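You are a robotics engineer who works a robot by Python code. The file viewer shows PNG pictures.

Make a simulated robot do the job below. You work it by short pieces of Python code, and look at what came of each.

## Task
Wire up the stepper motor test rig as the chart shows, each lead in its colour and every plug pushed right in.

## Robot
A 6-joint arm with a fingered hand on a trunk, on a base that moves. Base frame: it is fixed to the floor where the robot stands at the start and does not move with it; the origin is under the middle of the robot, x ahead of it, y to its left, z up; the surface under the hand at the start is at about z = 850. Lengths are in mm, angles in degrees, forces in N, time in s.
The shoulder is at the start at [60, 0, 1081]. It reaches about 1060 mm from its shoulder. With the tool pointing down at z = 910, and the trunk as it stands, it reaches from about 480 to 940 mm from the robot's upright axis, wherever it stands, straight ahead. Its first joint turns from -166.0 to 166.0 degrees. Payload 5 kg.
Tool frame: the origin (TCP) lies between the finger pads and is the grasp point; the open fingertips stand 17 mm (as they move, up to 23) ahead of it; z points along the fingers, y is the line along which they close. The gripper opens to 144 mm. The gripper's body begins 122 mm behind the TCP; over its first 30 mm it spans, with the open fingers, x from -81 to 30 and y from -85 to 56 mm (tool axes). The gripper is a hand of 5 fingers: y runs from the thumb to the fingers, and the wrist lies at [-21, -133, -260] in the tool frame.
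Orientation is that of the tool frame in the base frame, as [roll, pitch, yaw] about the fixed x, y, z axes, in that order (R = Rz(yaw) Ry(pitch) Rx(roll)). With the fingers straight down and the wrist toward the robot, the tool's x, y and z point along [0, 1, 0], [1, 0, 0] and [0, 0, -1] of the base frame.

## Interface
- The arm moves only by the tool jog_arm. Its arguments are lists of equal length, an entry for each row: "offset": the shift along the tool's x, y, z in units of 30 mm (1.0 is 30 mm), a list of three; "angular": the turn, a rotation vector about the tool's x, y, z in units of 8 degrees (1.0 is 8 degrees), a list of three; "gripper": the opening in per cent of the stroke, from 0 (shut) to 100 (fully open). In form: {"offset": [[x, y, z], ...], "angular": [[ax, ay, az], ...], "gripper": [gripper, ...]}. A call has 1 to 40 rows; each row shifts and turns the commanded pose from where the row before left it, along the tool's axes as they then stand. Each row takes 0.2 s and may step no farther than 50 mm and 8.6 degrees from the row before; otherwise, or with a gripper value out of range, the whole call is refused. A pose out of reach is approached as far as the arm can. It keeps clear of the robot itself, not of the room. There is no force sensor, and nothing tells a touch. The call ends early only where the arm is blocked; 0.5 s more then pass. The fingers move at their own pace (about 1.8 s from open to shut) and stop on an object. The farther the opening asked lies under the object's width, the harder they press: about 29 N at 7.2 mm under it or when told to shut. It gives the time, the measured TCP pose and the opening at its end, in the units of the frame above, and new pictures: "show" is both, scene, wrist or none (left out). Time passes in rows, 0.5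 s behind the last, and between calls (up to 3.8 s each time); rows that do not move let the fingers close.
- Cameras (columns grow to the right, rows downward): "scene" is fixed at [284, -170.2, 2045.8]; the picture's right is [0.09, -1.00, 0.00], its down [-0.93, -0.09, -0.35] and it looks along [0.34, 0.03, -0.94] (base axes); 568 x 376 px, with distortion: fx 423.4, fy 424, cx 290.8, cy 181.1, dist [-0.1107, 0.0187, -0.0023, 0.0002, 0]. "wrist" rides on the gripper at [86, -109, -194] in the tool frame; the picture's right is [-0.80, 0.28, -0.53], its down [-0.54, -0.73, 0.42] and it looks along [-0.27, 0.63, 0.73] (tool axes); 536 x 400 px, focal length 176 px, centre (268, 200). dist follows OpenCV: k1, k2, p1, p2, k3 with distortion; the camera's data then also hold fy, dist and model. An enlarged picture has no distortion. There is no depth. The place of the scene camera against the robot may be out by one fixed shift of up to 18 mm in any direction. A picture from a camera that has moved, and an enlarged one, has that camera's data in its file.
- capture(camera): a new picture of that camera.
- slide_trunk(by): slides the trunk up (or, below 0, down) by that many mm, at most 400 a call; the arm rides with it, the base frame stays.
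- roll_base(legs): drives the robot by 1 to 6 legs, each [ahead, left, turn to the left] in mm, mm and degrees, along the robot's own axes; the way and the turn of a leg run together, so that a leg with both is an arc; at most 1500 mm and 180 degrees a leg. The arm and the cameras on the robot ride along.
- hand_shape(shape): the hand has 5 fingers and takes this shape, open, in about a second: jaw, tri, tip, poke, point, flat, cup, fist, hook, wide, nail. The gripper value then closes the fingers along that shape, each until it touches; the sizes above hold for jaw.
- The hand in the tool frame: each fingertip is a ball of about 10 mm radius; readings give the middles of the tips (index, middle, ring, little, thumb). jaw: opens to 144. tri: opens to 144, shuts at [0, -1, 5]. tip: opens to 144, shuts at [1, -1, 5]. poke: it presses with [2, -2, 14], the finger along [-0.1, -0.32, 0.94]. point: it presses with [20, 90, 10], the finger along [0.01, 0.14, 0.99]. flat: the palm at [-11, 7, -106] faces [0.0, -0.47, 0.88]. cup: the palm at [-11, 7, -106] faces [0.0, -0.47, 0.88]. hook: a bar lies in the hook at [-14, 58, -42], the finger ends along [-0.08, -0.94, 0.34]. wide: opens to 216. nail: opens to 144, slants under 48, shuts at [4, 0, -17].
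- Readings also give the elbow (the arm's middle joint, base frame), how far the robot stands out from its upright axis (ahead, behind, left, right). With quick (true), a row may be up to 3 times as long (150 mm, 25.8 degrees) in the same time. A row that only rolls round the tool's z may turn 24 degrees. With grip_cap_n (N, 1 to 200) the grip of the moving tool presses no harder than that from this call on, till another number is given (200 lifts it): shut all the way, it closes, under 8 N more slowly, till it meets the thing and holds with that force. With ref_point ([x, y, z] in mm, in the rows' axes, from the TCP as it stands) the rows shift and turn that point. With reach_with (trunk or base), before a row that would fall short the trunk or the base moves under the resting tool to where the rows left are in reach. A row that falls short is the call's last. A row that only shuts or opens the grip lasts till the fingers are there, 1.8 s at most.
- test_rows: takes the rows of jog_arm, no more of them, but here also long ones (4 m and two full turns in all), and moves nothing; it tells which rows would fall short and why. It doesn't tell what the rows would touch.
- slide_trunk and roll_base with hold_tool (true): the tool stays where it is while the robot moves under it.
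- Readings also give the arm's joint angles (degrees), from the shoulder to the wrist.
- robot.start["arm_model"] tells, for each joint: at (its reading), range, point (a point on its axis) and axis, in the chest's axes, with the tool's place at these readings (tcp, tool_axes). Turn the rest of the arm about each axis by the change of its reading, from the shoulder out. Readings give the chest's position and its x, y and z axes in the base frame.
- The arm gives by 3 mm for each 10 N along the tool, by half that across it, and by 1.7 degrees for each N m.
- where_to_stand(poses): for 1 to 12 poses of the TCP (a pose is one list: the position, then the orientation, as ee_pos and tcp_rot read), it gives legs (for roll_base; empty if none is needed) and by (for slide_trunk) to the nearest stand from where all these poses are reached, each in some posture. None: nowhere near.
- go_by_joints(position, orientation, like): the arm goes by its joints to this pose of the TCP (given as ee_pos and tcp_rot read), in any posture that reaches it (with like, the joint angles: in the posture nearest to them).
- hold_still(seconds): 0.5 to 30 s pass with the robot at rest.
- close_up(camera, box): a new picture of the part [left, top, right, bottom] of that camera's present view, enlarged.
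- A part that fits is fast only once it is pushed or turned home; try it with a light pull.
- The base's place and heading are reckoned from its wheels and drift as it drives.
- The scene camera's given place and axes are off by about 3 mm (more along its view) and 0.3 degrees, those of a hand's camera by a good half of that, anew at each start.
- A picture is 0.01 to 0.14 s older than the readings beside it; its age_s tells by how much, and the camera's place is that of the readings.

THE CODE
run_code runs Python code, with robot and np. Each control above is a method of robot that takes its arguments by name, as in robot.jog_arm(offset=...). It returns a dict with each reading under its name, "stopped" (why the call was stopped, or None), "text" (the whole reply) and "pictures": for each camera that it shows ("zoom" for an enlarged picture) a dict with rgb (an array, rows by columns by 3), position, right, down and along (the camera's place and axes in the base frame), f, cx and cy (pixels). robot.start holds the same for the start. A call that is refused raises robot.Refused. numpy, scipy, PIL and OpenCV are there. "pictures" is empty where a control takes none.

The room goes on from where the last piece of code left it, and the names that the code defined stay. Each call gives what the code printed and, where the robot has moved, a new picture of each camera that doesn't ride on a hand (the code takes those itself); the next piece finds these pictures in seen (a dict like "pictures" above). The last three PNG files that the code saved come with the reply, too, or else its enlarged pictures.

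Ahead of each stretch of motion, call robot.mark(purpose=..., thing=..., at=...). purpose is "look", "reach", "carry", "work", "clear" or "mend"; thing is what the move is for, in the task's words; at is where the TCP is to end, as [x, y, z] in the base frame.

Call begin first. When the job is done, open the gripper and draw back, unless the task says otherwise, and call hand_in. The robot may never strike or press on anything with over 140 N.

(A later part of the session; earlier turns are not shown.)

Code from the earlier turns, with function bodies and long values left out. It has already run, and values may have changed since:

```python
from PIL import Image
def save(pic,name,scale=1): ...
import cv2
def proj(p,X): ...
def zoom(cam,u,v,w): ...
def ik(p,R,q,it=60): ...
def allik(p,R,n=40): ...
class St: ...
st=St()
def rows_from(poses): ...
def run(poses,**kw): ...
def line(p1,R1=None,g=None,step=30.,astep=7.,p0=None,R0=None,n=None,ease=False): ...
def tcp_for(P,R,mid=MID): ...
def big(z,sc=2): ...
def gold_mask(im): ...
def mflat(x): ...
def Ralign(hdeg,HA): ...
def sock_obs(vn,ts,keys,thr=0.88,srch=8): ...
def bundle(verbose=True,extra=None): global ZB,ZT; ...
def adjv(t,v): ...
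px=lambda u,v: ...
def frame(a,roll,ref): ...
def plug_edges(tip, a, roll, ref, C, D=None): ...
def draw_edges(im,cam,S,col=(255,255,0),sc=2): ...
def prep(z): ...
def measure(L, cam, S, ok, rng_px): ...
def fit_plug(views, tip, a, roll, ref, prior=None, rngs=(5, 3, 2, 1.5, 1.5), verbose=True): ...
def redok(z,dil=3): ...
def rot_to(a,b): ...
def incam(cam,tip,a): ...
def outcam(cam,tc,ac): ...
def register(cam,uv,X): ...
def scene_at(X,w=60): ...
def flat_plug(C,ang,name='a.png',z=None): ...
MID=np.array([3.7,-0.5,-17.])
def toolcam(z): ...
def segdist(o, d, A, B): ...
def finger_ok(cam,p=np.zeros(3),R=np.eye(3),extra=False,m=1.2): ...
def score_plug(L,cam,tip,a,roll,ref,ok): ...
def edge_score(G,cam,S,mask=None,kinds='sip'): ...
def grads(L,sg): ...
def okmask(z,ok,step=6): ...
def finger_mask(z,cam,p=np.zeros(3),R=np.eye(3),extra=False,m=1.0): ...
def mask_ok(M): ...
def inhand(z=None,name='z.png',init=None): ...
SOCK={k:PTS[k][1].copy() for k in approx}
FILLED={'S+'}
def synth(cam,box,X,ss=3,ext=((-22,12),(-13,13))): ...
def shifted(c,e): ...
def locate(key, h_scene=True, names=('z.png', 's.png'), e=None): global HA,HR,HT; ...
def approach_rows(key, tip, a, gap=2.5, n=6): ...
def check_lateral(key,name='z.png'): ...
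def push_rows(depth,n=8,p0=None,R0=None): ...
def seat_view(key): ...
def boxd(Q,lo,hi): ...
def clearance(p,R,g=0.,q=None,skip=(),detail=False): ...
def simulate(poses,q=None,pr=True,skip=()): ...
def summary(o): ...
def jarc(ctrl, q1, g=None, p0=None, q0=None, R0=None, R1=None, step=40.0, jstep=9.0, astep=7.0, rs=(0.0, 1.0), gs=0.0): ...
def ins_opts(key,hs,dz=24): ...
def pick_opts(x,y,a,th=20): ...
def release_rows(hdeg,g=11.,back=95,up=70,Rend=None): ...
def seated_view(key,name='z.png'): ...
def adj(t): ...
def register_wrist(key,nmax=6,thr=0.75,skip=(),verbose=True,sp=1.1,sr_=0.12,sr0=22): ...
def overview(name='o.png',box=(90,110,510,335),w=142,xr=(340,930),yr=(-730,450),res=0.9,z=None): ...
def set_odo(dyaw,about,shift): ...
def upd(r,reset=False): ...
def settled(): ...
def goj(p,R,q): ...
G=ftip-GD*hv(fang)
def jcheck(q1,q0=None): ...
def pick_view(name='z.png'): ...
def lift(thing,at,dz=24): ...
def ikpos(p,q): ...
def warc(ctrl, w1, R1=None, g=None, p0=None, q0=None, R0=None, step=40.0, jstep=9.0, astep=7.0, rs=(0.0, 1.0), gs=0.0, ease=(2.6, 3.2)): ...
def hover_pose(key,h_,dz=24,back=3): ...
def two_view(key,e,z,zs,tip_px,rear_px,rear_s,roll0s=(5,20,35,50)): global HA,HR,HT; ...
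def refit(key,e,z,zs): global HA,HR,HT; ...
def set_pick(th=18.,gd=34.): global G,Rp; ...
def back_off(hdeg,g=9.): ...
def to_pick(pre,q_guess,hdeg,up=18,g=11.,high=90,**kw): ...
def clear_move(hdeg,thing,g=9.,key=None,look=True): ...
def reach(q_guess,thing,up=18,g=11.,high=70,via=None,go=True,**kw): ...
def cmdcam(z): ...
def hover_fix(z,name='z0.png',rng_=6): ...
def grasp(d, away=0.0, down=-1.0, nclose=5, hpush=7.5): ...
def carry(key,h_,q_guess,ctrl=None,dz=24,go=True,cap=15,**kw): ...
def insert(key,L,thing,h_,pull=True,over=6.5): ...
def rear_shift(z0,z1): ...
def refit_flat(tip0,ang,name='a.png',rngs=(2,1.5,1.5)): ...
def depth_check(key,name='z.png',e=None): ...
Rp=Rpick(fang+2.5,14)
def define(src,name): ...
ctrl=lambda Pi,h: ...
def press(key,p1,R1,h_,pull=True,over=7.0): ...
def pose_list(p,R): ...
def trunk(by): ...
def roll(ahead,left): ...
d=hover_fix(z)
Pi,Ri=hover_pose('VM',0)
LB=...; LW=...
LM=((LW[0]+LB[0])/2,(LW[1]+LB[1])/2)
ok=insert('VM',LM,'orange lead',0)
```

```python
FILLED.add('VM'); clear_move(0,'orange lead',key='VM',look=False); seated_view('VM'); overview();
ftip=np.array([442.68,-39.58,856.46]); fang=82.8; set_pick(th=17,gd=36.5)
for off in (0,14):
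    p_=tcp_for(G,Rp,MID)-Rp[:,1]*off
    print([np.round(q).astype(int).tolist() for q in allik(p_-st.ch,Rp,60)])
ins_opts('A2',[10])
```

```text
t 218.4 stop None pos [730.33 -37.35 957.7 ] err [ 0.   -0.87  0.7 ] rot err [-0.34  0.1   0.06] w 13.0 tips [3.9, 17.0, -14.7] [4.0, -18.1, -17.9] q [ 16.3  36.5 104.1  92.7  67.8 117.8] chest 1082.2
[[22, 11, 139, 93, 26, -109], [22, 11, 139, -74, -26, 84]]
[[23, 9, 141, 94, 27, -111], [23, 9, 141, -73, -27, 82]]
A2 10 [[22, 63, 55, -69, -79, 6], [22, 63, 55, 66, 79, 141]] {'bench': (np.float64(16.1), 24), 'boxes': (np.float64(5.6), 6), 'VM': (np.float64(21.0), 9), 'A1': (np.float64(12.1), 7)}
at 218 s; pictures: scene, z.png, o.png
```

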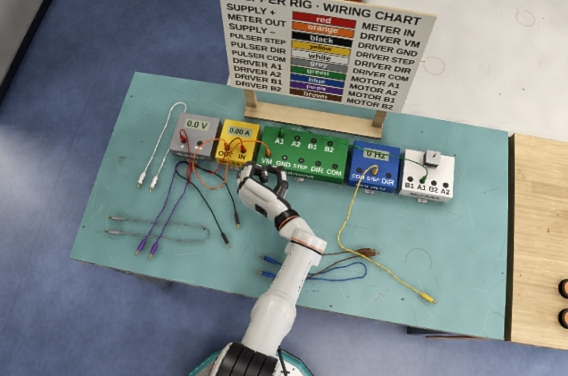

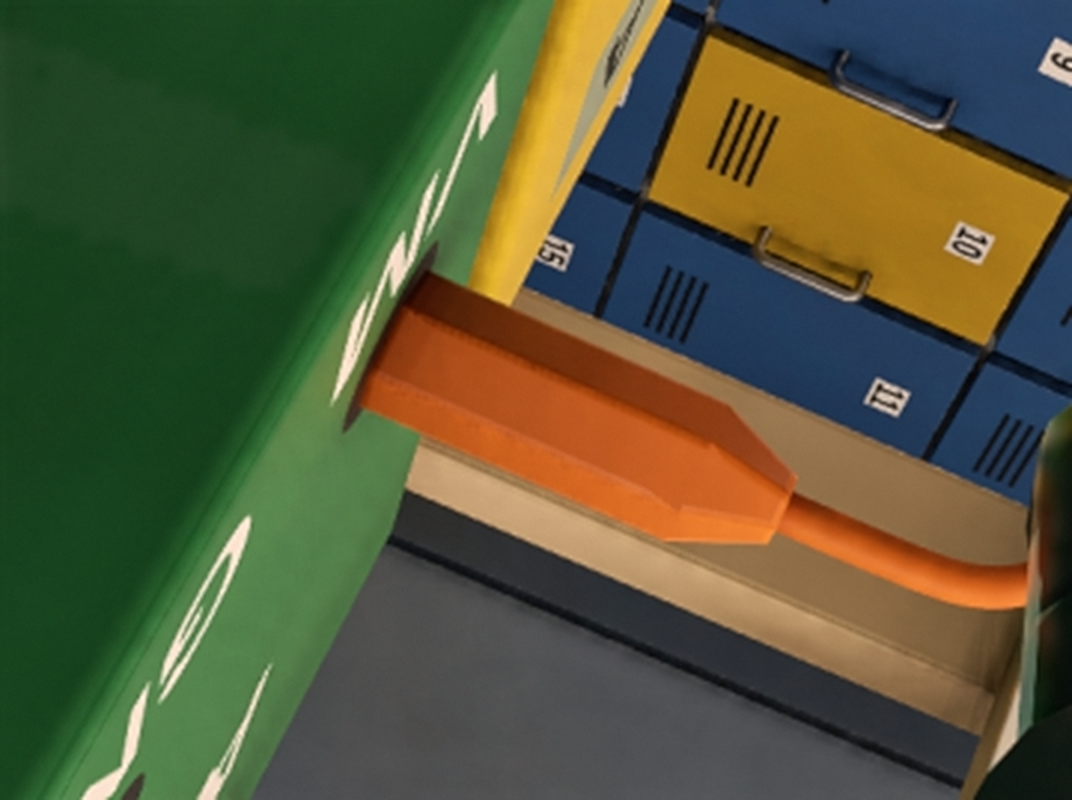

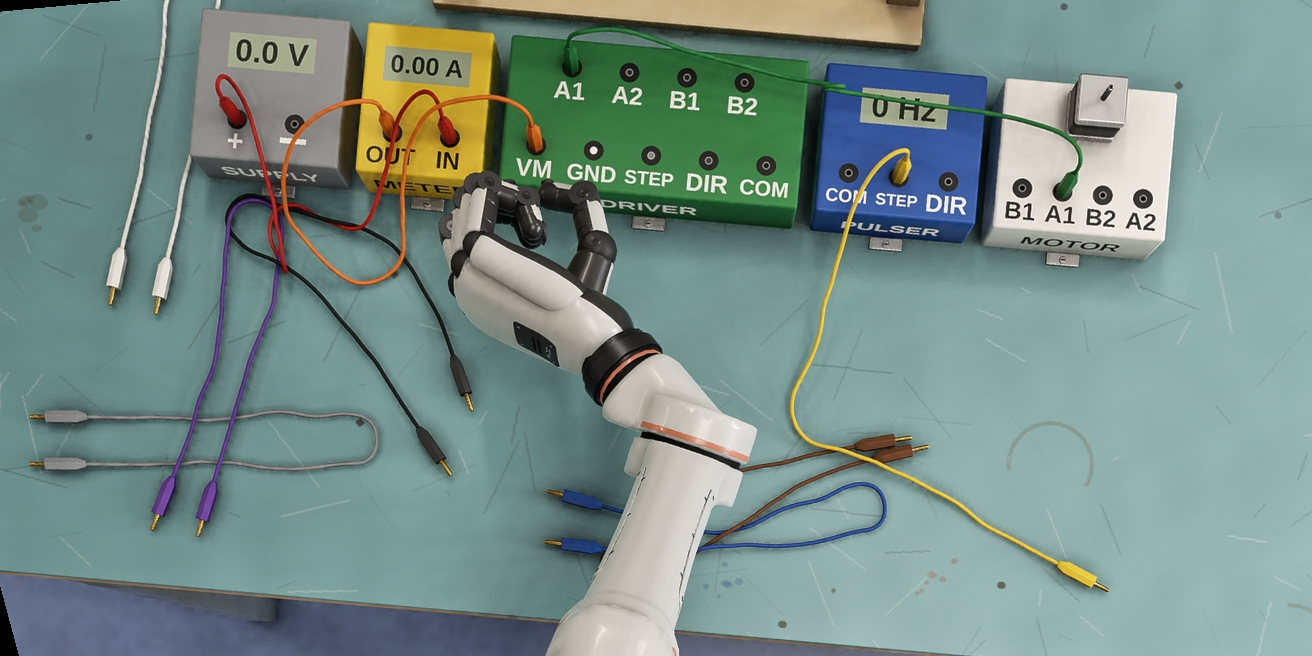

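```python
Pp=tcp_for(G+[0,0,120],Rp,MID); q1,ok=ik(Pp-st.ch,Rp,[22,11,139,-74,-26,84]); print(q1,ok)
for r_ in jcheck(q1): print(r_)
Ph=tcp_for(G+[0,0,18],Rp,MID)
o=simulate(line(Ph,Rp,11.,p0=Pp,R0=Rp,n=6,ease=True),q=q1)
```

```text
[  22.18   -5.45  135.   -115.95  -31.73  133.11] True
([731, -41, 961], 55, 'VM')
([682, -37, 918], 47, 'bench')
([636, -59, 885], 6, 'bench')
([601, -99, 869], -16, 'bench')
([580, -146, 871], -15, 'bench')
([573, -186, 890], 7, 'bench')
([576, -211, 921], 44, 'bench')
([583, -215, 955], 83, 'bench')
([585, -197, 984], 112, 'bench')
([576, -164, 1000], 136, 'bench')
([549, -124, 1002], 150, 'bench')
([503, -91, 988], 142, 'bench')
([439, -74, 965], 120, 'bench')
[439. -74. 957.] [  22.   -5.  135. -114.  -31.  131.] True 2.5 41 112 ('bench', 6)
[439. -74. 938.] [  22.   -2.  136. -109.  -29.  124.] True 6.8 38 94 ('bench', 6)
[439. -74. 914.] [  22.    1.  137. -101.  -27.  114.] True 9.8 36 69 ('bench', 6)
[439. -74. 889.] [ 22.   4. 138. -92. -26. 103.] True 10.6 34 44 ('bench', 6)
[439. -74. 870.] [ 22.   7. 138. -84. -26.  95.] True 8.4 33 26 ('bench', 6)
[439. -74. 863.] [ 22.   8. 139. -81. -26.  92.] True 3.3 33 18 ('bench', 6)
at 218 s; pictures: none, as the robot has not moved
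```

```python
q1,ok=ik(Ph-st.ch,Rp,[22,8,139,-81,-26,92])
ps=warc([[650,-45,1050],[520,-80,1060],Ph+[0,0,110],Ph],q1,R1=Rp,g=11.,rs=(0.02,0.88),astep=8.2,jstep=10); o=simulate(ps)
print(robot.test_rows(**rows_from(ps))['text'])
```

```text
[722. -37. 966.] [ 16.  35. 106.  92.  68. 117.] True 1.5 76 64 ('boxes', 6)
[713. -39. 975.] [ 17.  32. 107.  88.  66. 117.] True 4.0 74 76 ('boxes', 6)
[701. -40. 985.] [ 17.  29. 108.  83.  63. 116.] True 5.1 71 89 ('boxes', 6)
[691. -42. 992.] [ 17.  26. 108.  78.  60. 115.] True 5.0 69 100 ('boxes', 6)
[681. -44. 999.] [ 17.  24. 109.  73.  58. 114.] True 4.9 67 110 ('boxes', 6)
[ 672.  -45. 1004.] [ 17.  22. 110.  68.  55. 114.] True 4.9 64 116 ('bench', 9)
[ 663.  -47. 1008.] [ 16.  19. 111.  63.  52. 113.] True 4.9 62 116 ('bench', 9)
[ 655.  -48. 1012.] [ 16.  17. 111.  58.  50. 112.] True 4.9 60 117 ('bench', 9)
[ 646.  -50. 1015.] [ 15.  15. 112.  53.  47. 111.] True 4.9 58 118 ('bench', 9)
[ 638.  -51. 1018.] [ 15.  13. 113.  49.  44. 111.] True 4.9 55 119 ('bench', 9)
[ 630.  -53. 1020.] [ 14.  11. 114.  44.  42. 110.] True 4.9 53 121 ('bench', 9)
[ 621.  -54. 1022.] [ 13.  10. 116.  39.  39. 109.] True 4.9 50 123 ('bench', 9)
[ 613.  -55. 1024.] [ 12.   8. 117.  34.  36. 109.] True 4.9 47 126 ('bench', 9)
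[ 605.  -57. 1025.] [ 11.   6. 118.  29.  34. 108.] True 4.9 44 130 ('bench', 9)
[ 597.  -58. 1025.] [ 11.   5. 120.  24.  31. 107.] True 5.0 41 133 ('bench', 8)
[ 589.  -59. 1025.] [ 10.   3. 122.  19.  28. 106.] True 5.0 38 137 ('bench', 8)
[ 581.  -61. 1025.] [  9.   1. 124.  14.  26. 106.] True 5.1 34 141 ('bench', 8)
[ 572.  -62. 1024.] [  9.   0. 126.   9.  23. 105.] True 5.1 30 144 ('bench', 7)
[ 564.  -63. 1023.] [  9.  -1. 128.   4.  20. 104.] True 5.2 26 146 ('bench', 15)
[ 556.  -65. 1021.] [  8.  -3. 130.  -2.  17. 103.] True 5.2 23 146 ('bench', 17)
[ 548.  -66. 1019.] [  8.  -4. 132.  -7.  14. 103.] True 5.3 19 144 ('bench', 17)
[ 539.  -67. 1017.] [  9.  -5. 134. -12.  11. 102.] True 5.4 15 142 ('bench', 17)
[ 531.  -68. 1013.] [  9.  -6. 135. -18.   8. 101.] True 5.5 11 141 ('bench', 17)
[ 522.  -69. 1009.] [ 10.  -7. 137. -23.   5. 100.] True 5.5 7 140 ('bench', 17)
[ 514.  -70. 1004.] [ 10.  -8. 139. -28.   2.  99.] True 5.3 3 140 ('bench', 17)
[505. -71. 999.] [ 11.  -8. 141. -34.  -1.  97.] True 5.1 1 139 ('bench', 17)
[496. -72. 992.] [ 13.  -9. 142. -41.  -4.  97.] True 7.2 5 138 ('bench', 17)
[488. -73. 985.] [ 14.  -9. 143. -47.  -8.  97.] True 6.3 9 137 ('bench', 17)
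[479. -73. 976.] [ 15.  -8. 144. -53. -11.  96.] True 6.0 14 129 ('bench', 0)
[471. -74. 966.] [ 17.  -8. 144. -59. -14.  95.] True 6.1 18 118 ('bench', 1)
[463. -74. 954.] [ 19.  -7. 144. -65. -18.  94.] True 6.2 22 106 ('bench', 1)
[456. -75. 940.] [ 20.  -5. 143. -72. -21.  93.] True 6.1 26 92 ('bench', 1)
[449. -75. 924.] [ 21.  -2. 142. -78. -24.  92.] True 6.0 31 76 ('bench', 1)
[442. -75. 898.] [ 22.   2. 140. -81. -26.  92.] True 4.1 33 52 ('bench', 0)
[439. -74. 875.] [ 22.   6. 139. -81. -26.  92.] True 3.9 33 30 ('bench', 0)
[439. -74. 863.] [ 22.   8. 139. -81. -26.  92.] True 2.1 33 18 ('bench', 6)
every row is in reach
fingertips at the last pose, as now bent (base frame): [[454.0, -77.0, 878.0], [428.0, -104.0, 923.0], [420.0, -129.0, 928.0], [416.0, -146.0, 931.0], [420.0, -73.0, 881.0]]
at 218 s; pictures: scene
```

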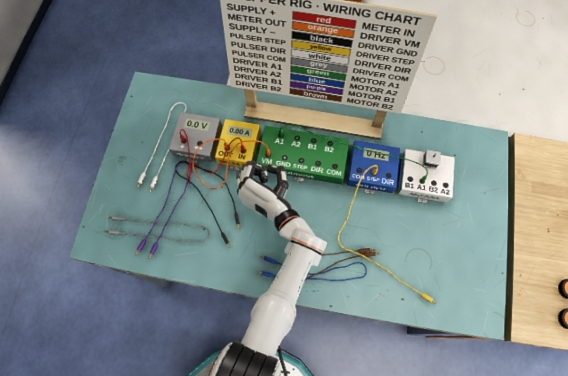

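```python
robot.mark(purpose='reach',thing='blue lead',at=tcp_for(G,Rp,MID).tolist()); r=run(ps); z=pick_view(); d=hover_fix(z)
```

```text
t 226.1 stop None pos [438.84 -75.06 861.4 ] err [ 0.06 -0.63 -1.42] rot err [-0.2   0.03 -0.02] w 15.4 tips [4.4, 18.0, -15.5] [3.0, -18.8, -17.8] q [ 22.2   8.1 138.6 -80.5 -25.7  91.1] chest 1080.6
plug seen off by [-0.17 -0.84  0.  ]
at 226 s; pictures: scene, z.png, z0.png
```

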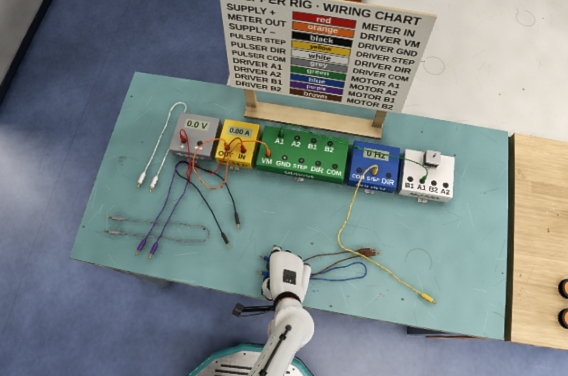

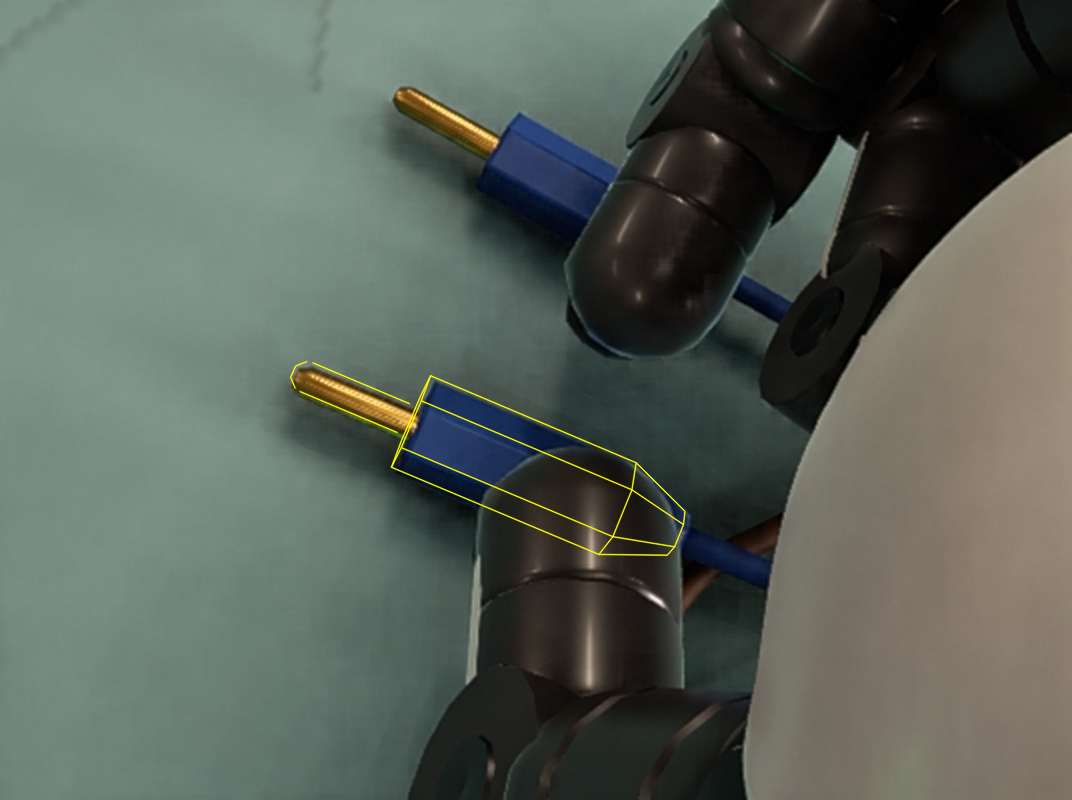

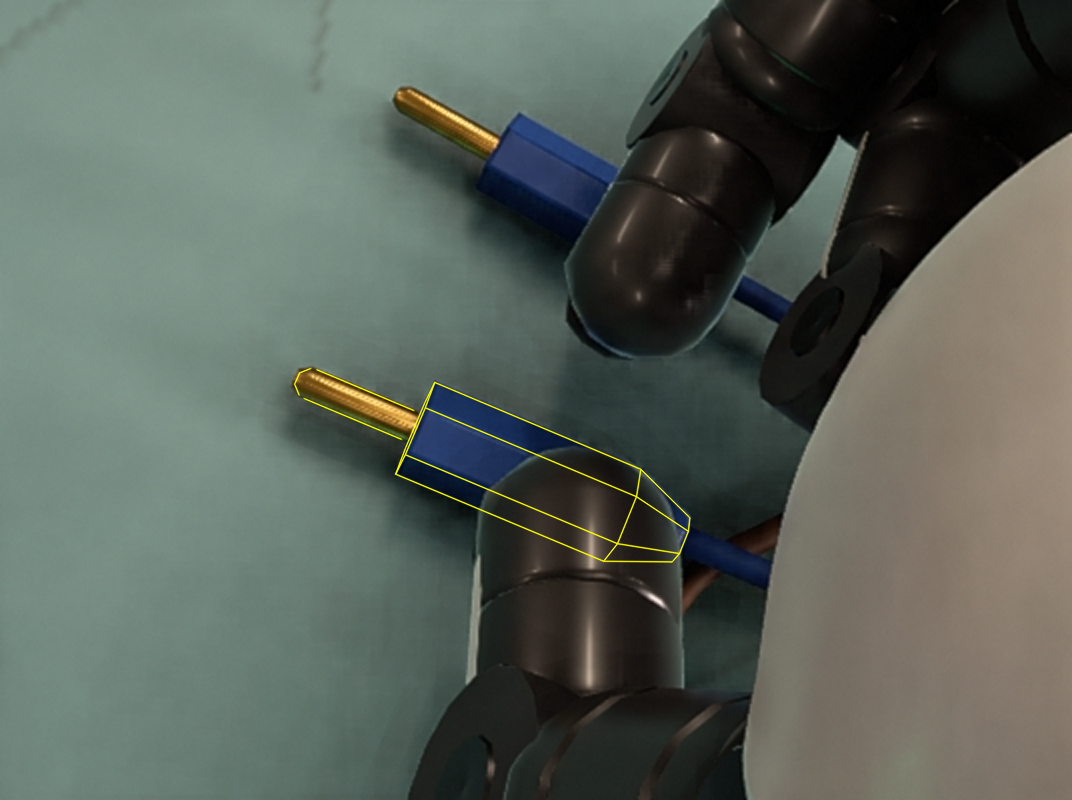

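```python
grasp(d,away=-10,down=-0.7)
print(st.r['gripper_width'])
Pi,Ri=hover_pose('A2',10); lift('blue lead',Pi); HT,HA,HR=inhand()
```

```text
t 229.8 stop None pos [426.24 -74.2  845.9 ] err [ 0.23 -0.52  1.78] rot err [-0.2   0.03 -0.02] w 3.3 tips [5.2, 10.6, -16.0] [3.6, -13.5, -17.4] q [ 22.8   9.2 140.6 -73.2 -26.4  83.1] chest 1080.6
3.3
t 230.8 stop None pos [424.94 -73.71 868.3 ] err [-1.07 -0.02  0.18] rot err [-0.33 -0.25 -0.01] w 2.8 tips [5.0, 11.1, -14.5] [3.6, -13.5, -17.4] q [ 22.8   5.5 140.6 -82.2 -26.   92.6] chest 1080.6
in hand: score 2177 tip [36.04 -0.94 -0.62] a [0.965, -0.006, 0.264] theta 15.3 roll 28.9 grip at 32.6
at 231 s; pictures: scene, z1.png, z.png
```

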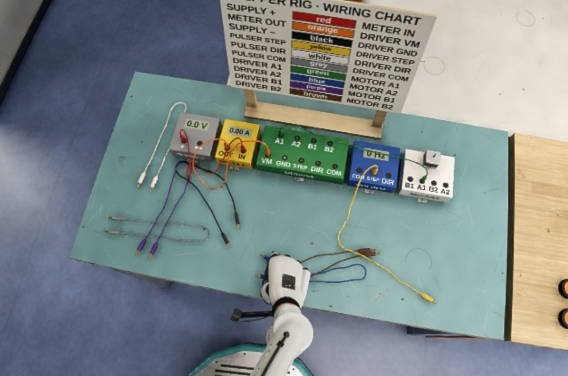

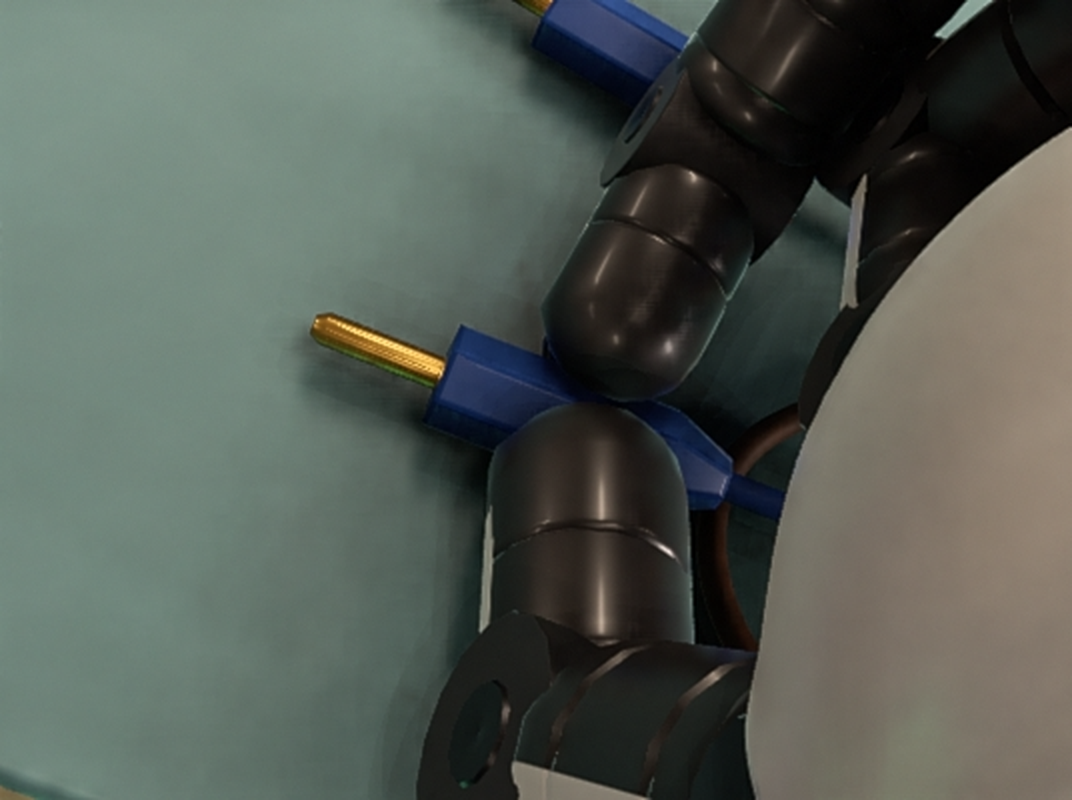

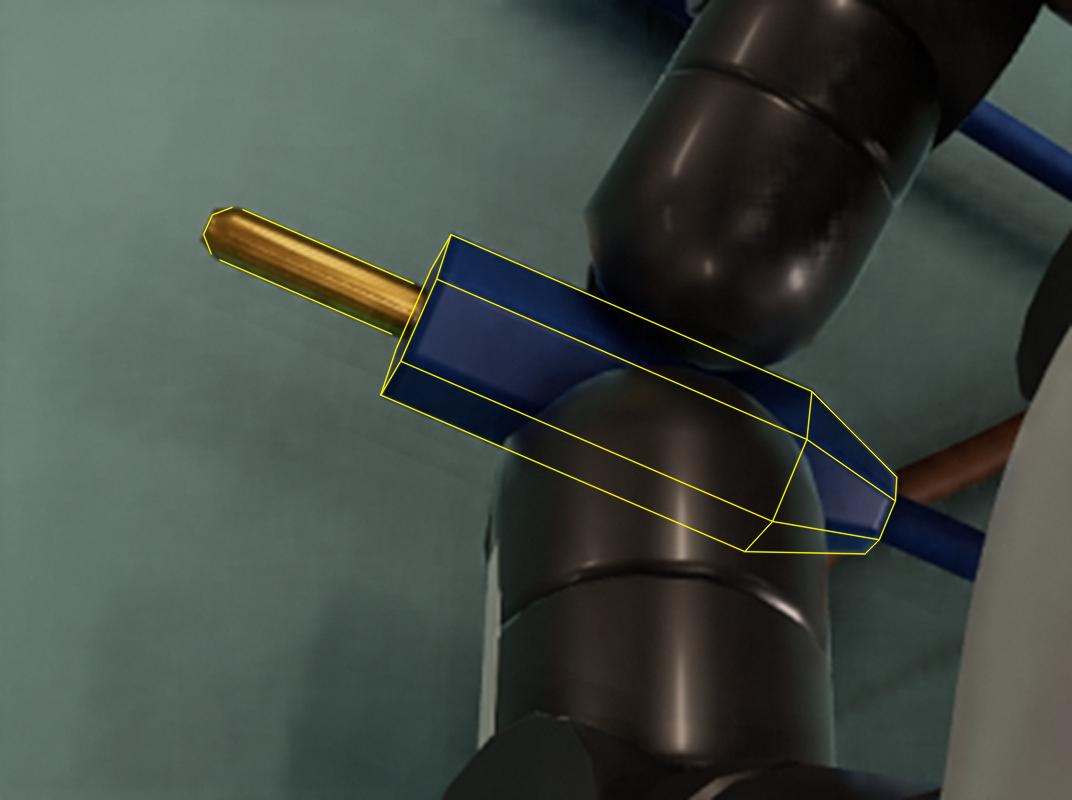

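```python
Pi,Ri=hover_pose('A2',10)
apex=np.array([700,55,1155.]); qa,ok=ik(apex-st.ch,Ri,[10,20,100,-70,-60,6]); print(qa,ok)
ps=warc([[455,-130,1060],[620,-130,1190],apex],qa,R1=Ri,rs=(0.03,1.0))
o=simulate(ps,pr=False); print(summary(o))
if ok and all(x[1] for x in o) and min(x[4][0] for x in o)>8 and min(x[3] for x in o)>12:
    run(ps,grip_cap_n=15); overview()
```

```text
[ 10.88  17.   101.82 -67.63 -67.03   1.47] True
{'ok': True, 'n': 22, 'maxstep': np.float64(4.9), 'travel': 95, 'sv': 34, 'clr': [(37, 'bench'), (88, 'bench'), (131, 'bench'), (167, 'bench'), (199, 'bench'), (228, 'bench'), (254, 'bench'), (270, 'VM'), (260, 'VM'), (244, 'VM'), (231, 'VM')], 'q': array([ 11.,  17., 102., -68., -67.,   1.])}
t 236.3 stop None pos [ 697.94   53.55 1154.2 ] err [-2.06 -1.45 -0.8 ] rot err [-0.3   0.15  0.17] w 2.2 tips [5.0, 10.7, -15.6] [3.0, -13.0, -18.1] q [ 11.3  16.5 102.3 -67.9 -67.1   1.4] chest 1080.6
at 236 s; pictures: scene, o.png
```

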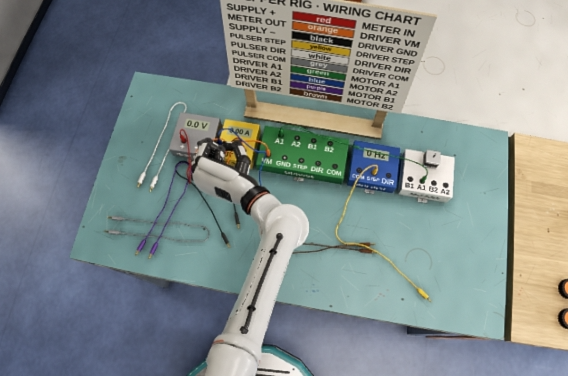

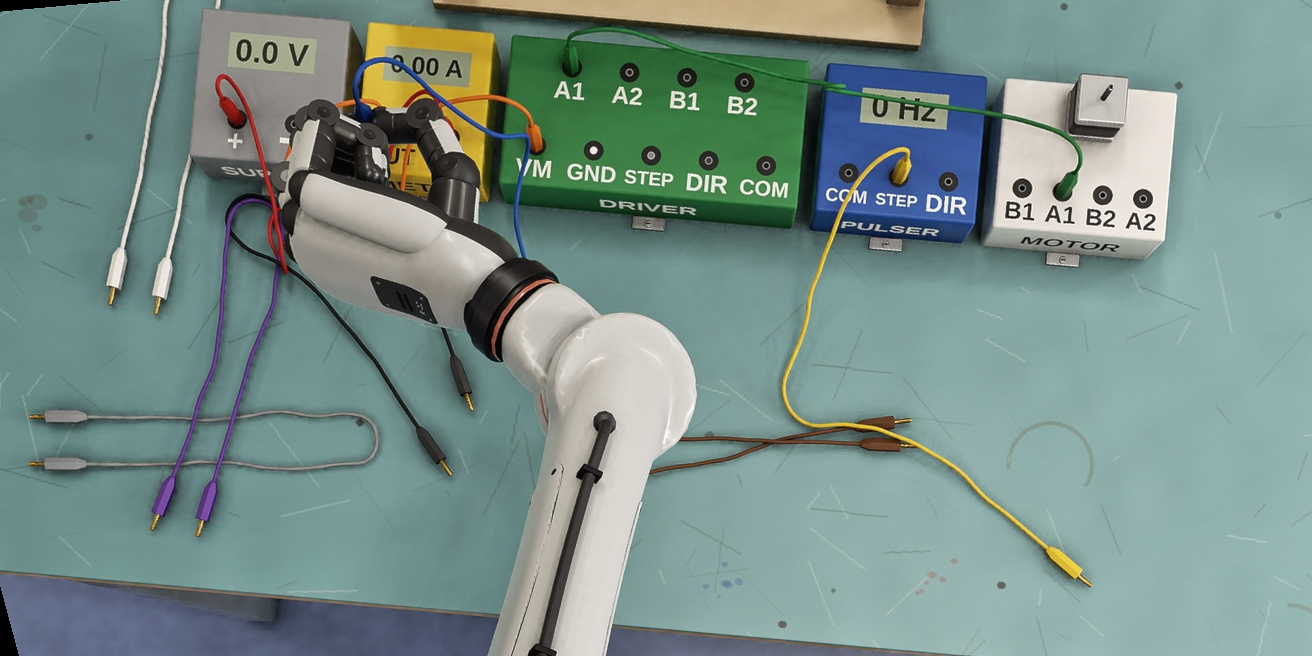

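```python
w=robot.capture(camera='wrist')['pictures']['wrist']; save(w,'w.png',2); print(adj(w)['position'],proj(adj(w),np.array([575,-115,855.])))
```

```text
[ 512.45  -86.92 1124.61] [-14316.54  -2470.62]
at 236 s; pictures: w.png
```

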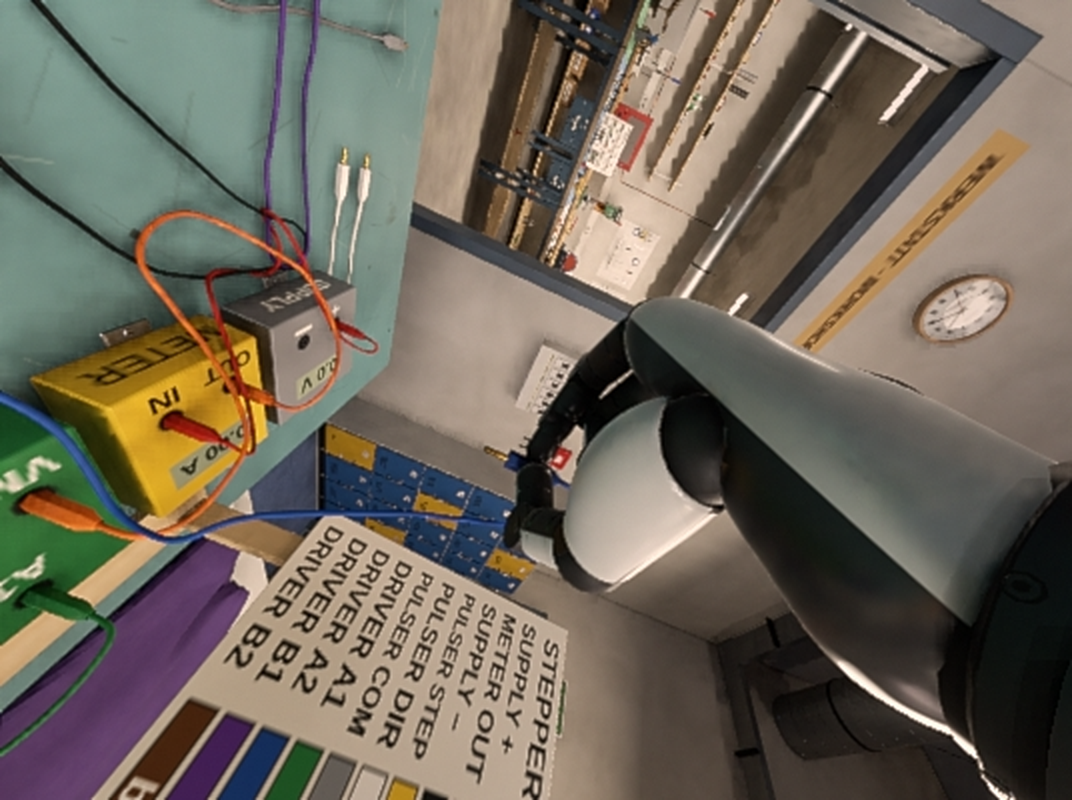

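```python
HT,HA,HR=inhand(name=None)
if carry('A2',10,[22,63,55,-69,-79,6],ctrl=lambda Pi,h:[[690,20,1020],[700,-110,990],Pi-h*50+[0,0,30]],rs=(0,1)):
    LW,LB=locate('A2'); overview('s.png',xr=(400,930),yr=(-520,250),res=0.6)
```

```text
in hand: score 2493 tip [35.75 -0.08 -0.22] a [0.965, 0.0, 0.264] theta 15.3 roll 33.8 grip at 32.5
{'ok': True, 'n': 13, 'maxstep': np.float64(7.6), 'travel': 56, 'sv': 58, 'clr': [(217, 'MIN'), (168, 'VM'), (124, 'VM'), (86, 'VM'), (58, 'VM'), (43, 'VM'), (27, 'A1')], 'q': array([ 22.,  62.,  56., -69., -79.,   6.])}
pin low point 925 seated: {'bench': (np.float64(17.6), 24), 'boxes': (np.float64(7.1), 6), 'VM': (np.float64(23.1), 9), 'A1': (np.float64(13.6), 7)} [ 22.  66.  55. -68. -79.   3.]
t 240.1 stop None pos [ 849.47 -116.07  960.4 ] err [0.4  0.54 0.91] rot err [-0.17  0.17  0.  ] w 0.1 tips [5.0, 9.9, -15.2] [3.0, -13.0, -18.1] q [ 22.3  61.8  56.5 -69.8 -78.7   6. ] chest 1081.8
register [('A2', 0.72), ('B1', 0.93), ('GND', 0.74), ('STEP', 0.9), ('B2', 0.94), ('DIR', 0.95)] e [ 0.1  -1.82 -0.22 -0.03 -0.06 -0.01] sd [0.22 0.29 0.27] max res 0.07
in hand: score 2189 tip [36.06 -0.5   0.59] a [0.957, 0.004, 0.29] theta 16.8 roll 37.8 grip at 33.0
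wrist only: tip-socket [-0.94 -0.33 25.82] axis [0.02, 0.006, -1.0]
scene: depth shift -3.0 score 0 median 0
both: tip-socket [-2.78 -1.76 25.42] axis [0.015, 0.004, -1.0] tool [37.   -1.58 -1.29]
true tool - commanded [1.32 0.57 2.31] [-0.1   0.12  0.14]
at 240 s; pictures: scene, w.png, z.png, s.png
```

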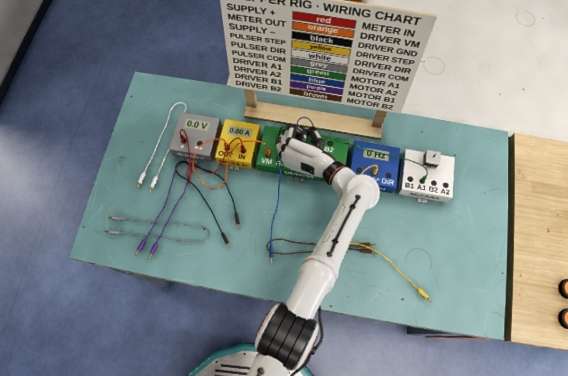

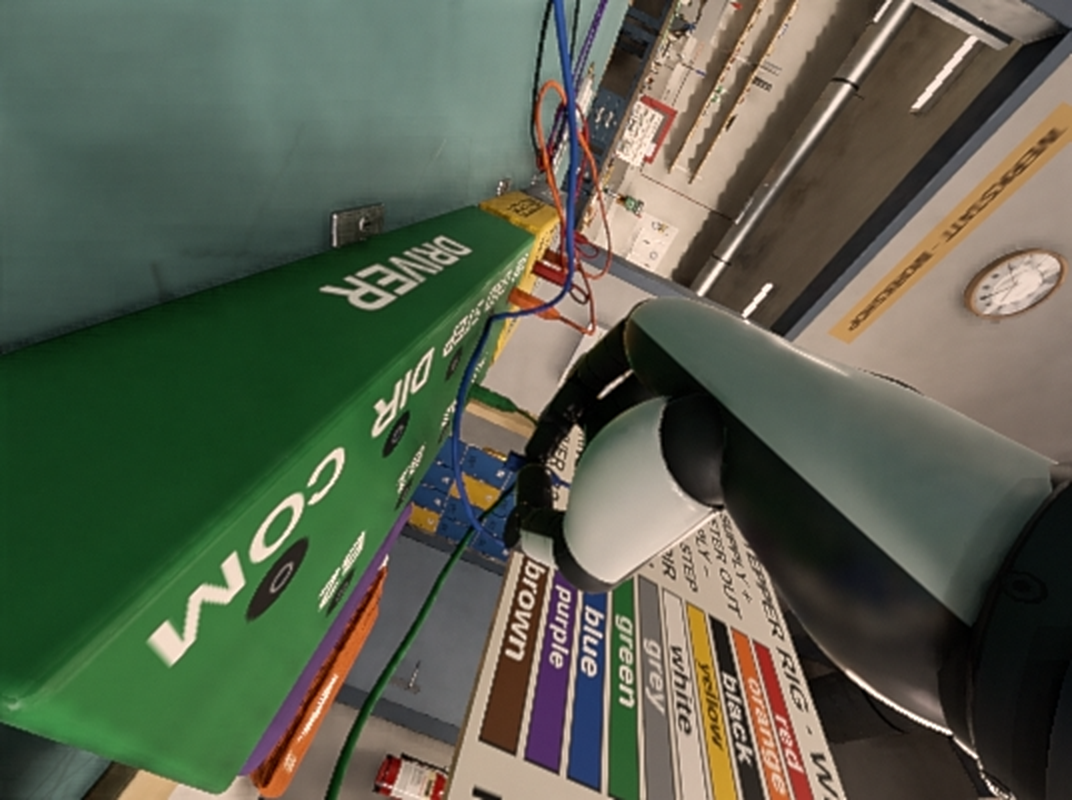

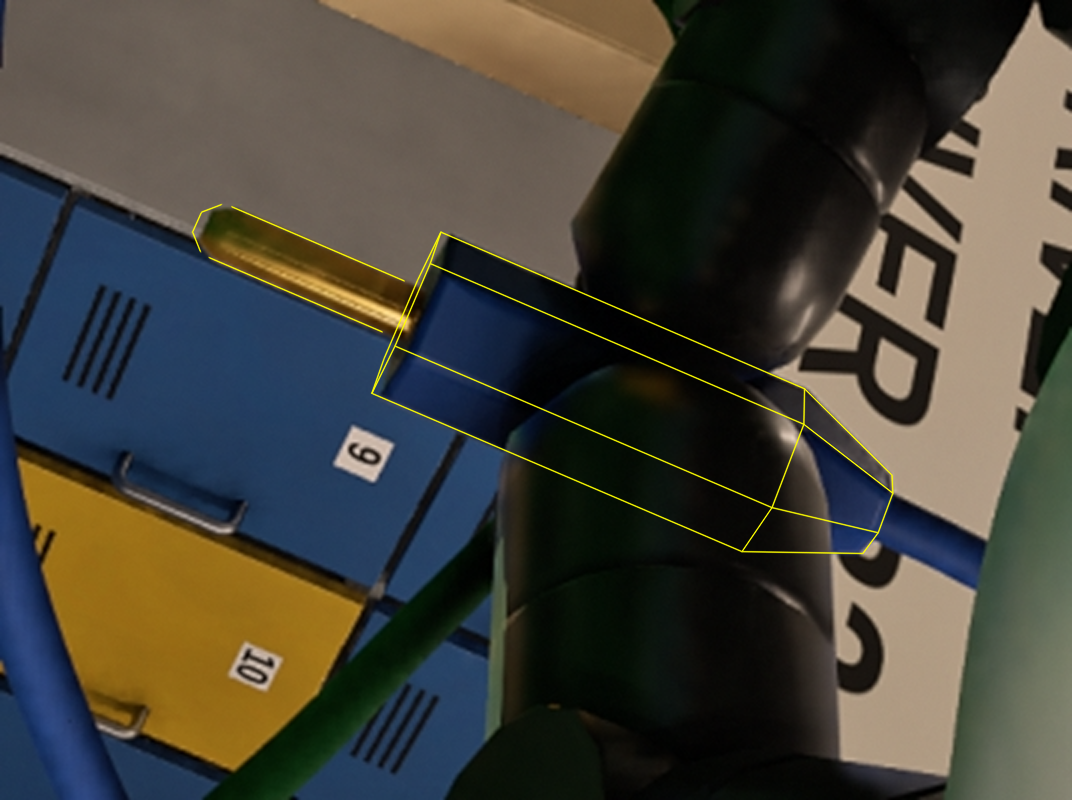

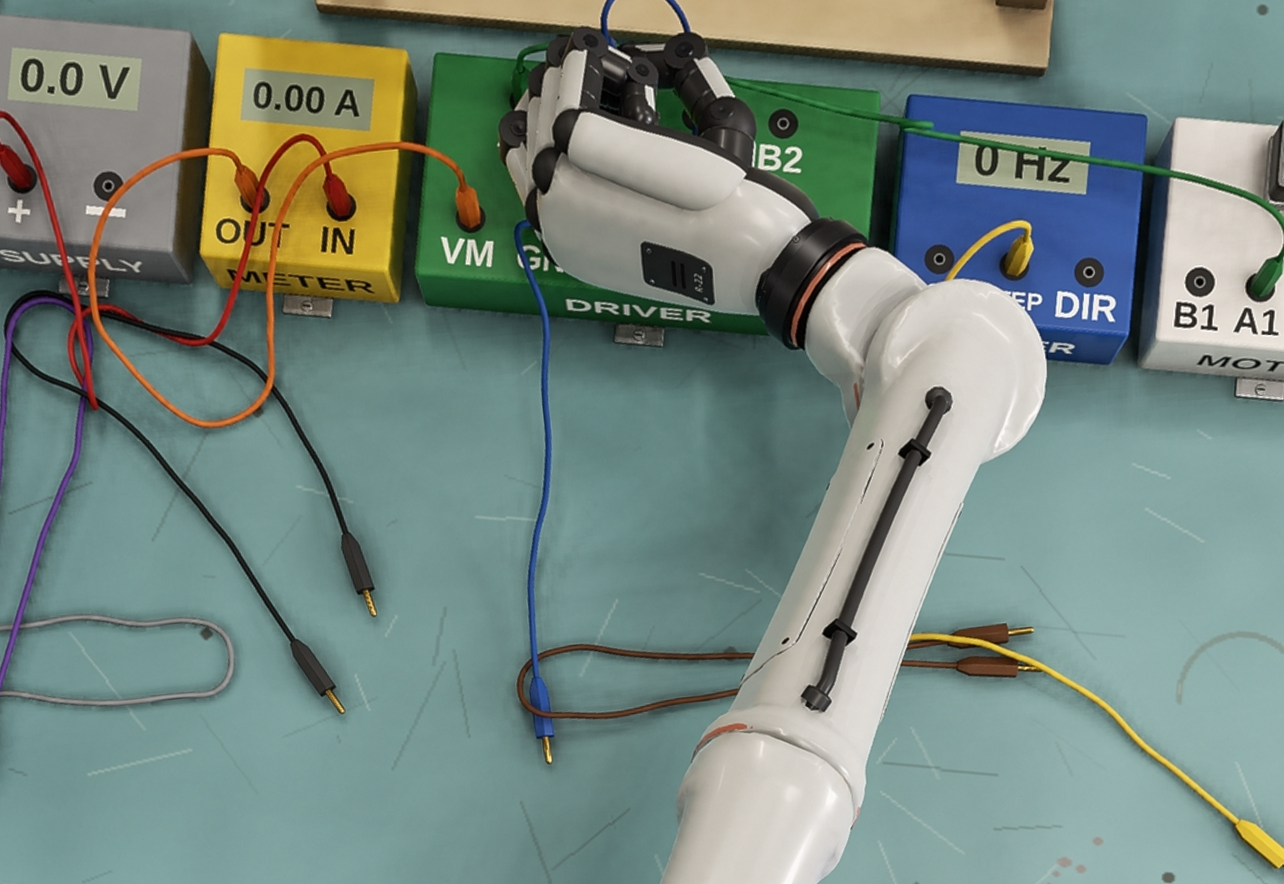

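```python
z=zoom('wrist',245,222,130); c=shifted(adj(z),st.e); im=big(z)
for k in ('A2','B1','GND','STEP'):
    u,v=proj(c,SOCK[k])*2; cv2.circle(im,(int(u),int(v)),5,(255,255,0),1); print(k,u,v,(SOCK[k]-c['position'])@c['along'])
Image.fromarray(im).save('z.png'); print(c['f']*2); zW,cW=z,c
zs=scene_at(SOCK['A2']+[0,-10,30],56); save(zs,'s.png',2); cS=adj(zs)
```

```text
A2 347.0672717658884 350.85965010921274 219.46541386409132
B1 182.28077599630114 605.3729847896261 179.24962926827138
GND 528.6839819140602 -104.53968170006291 198.46959205780112
STEP 388.4636647875493 67.21442102322015 158.23460269888267
1448.6
at 240 s; pictures: z.png, s.png
```

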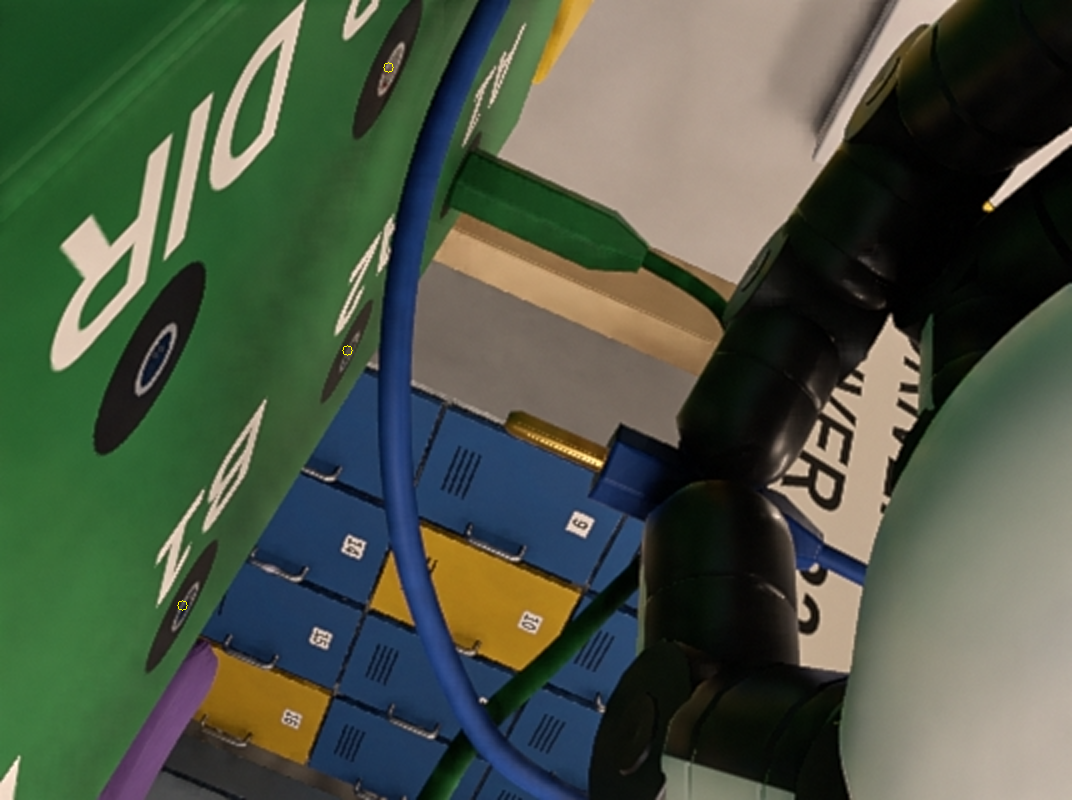

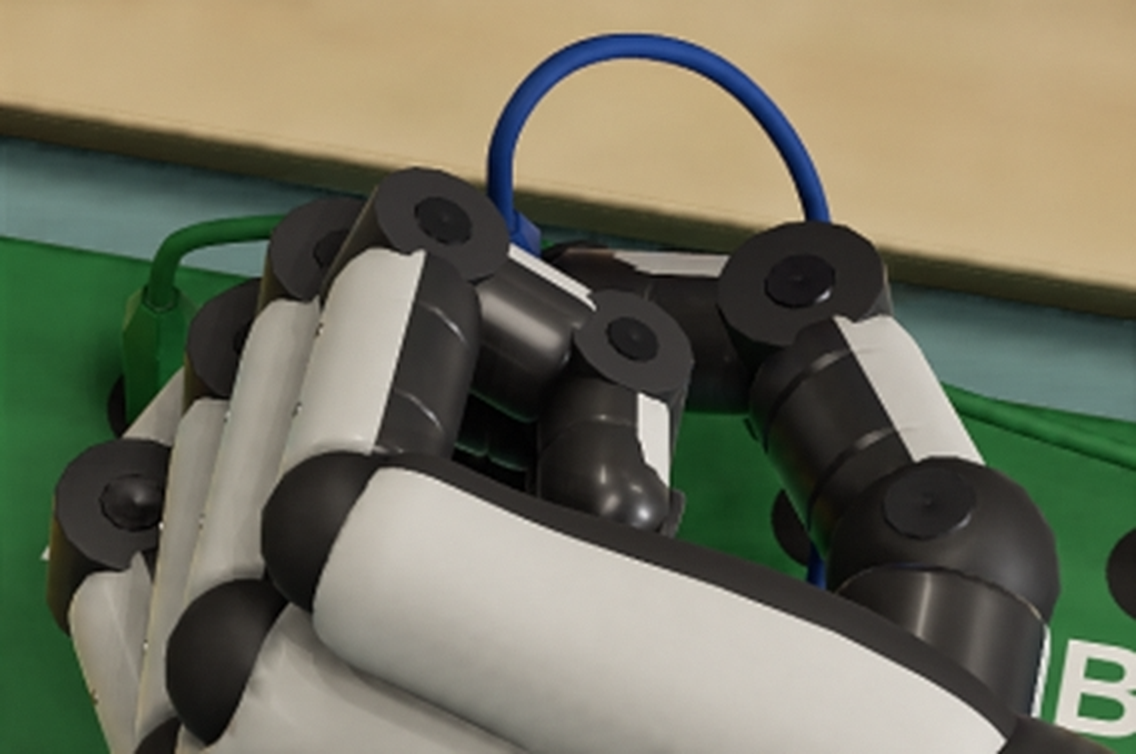

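```python
st.cp0z=st.cp[2]; ok=insert('A2',LW,'blue lead',10); print(ok)
```

```text
t 242.6 stop None pos [ 852.47 -114.96  928.4 ] err [1.75 1.12 1.43] rot err [ 0.06  0.   -0.01] w 0.2 tips [5.0, 9.9, -15.2] [3.0, -13.0, -18.1] q [ 22.2  65.1  54.6 -70.  -78.3   5.4] chest 1081.8
settled [ 850.55 -114.24  930.75] err [-0.17  1.85  3.78] rot err [ 0.19 -0.03  0.28]
hand lag 0.3 plug shift 0.25 0.0 -> pin in by 6.0
t 244.1 stop None pos [ 851.27 -115.07  916.3 ] err [1.43 1.18 5.83] rot err [ 0.19 -0.08 -0.03] w 0.1 tips [4.4, 10.9, -14.3] [0.8, -12.4, -17.1] q [ 22.2  66.4  54.1 -69.6 -78.3   4.5] chest 1081.0
camera height corrected by 1.5
camera [ 664.7  -258.87  891.34] px/mm at plug 14.0
t 245.4 stop None pos [ 850.08 -116.77  917.6 ] err [-0.25 -0.61 -1.37] rot err [-0.01  0.19  0.1 ] w 0.1 tips [4.4, 10.9, -14.3] [1.6, -13.0, -17.5] q [ 22.3  65.9  54.5 -69.9 -78.4   4.7] chest 1080.8
camera height corrected by 1.85
camera [ 665.1  -258.97  893.38] px/mm at plug 14.1
True
at 245 s; pictures: scene, z1.png, z2.png, z.png
```

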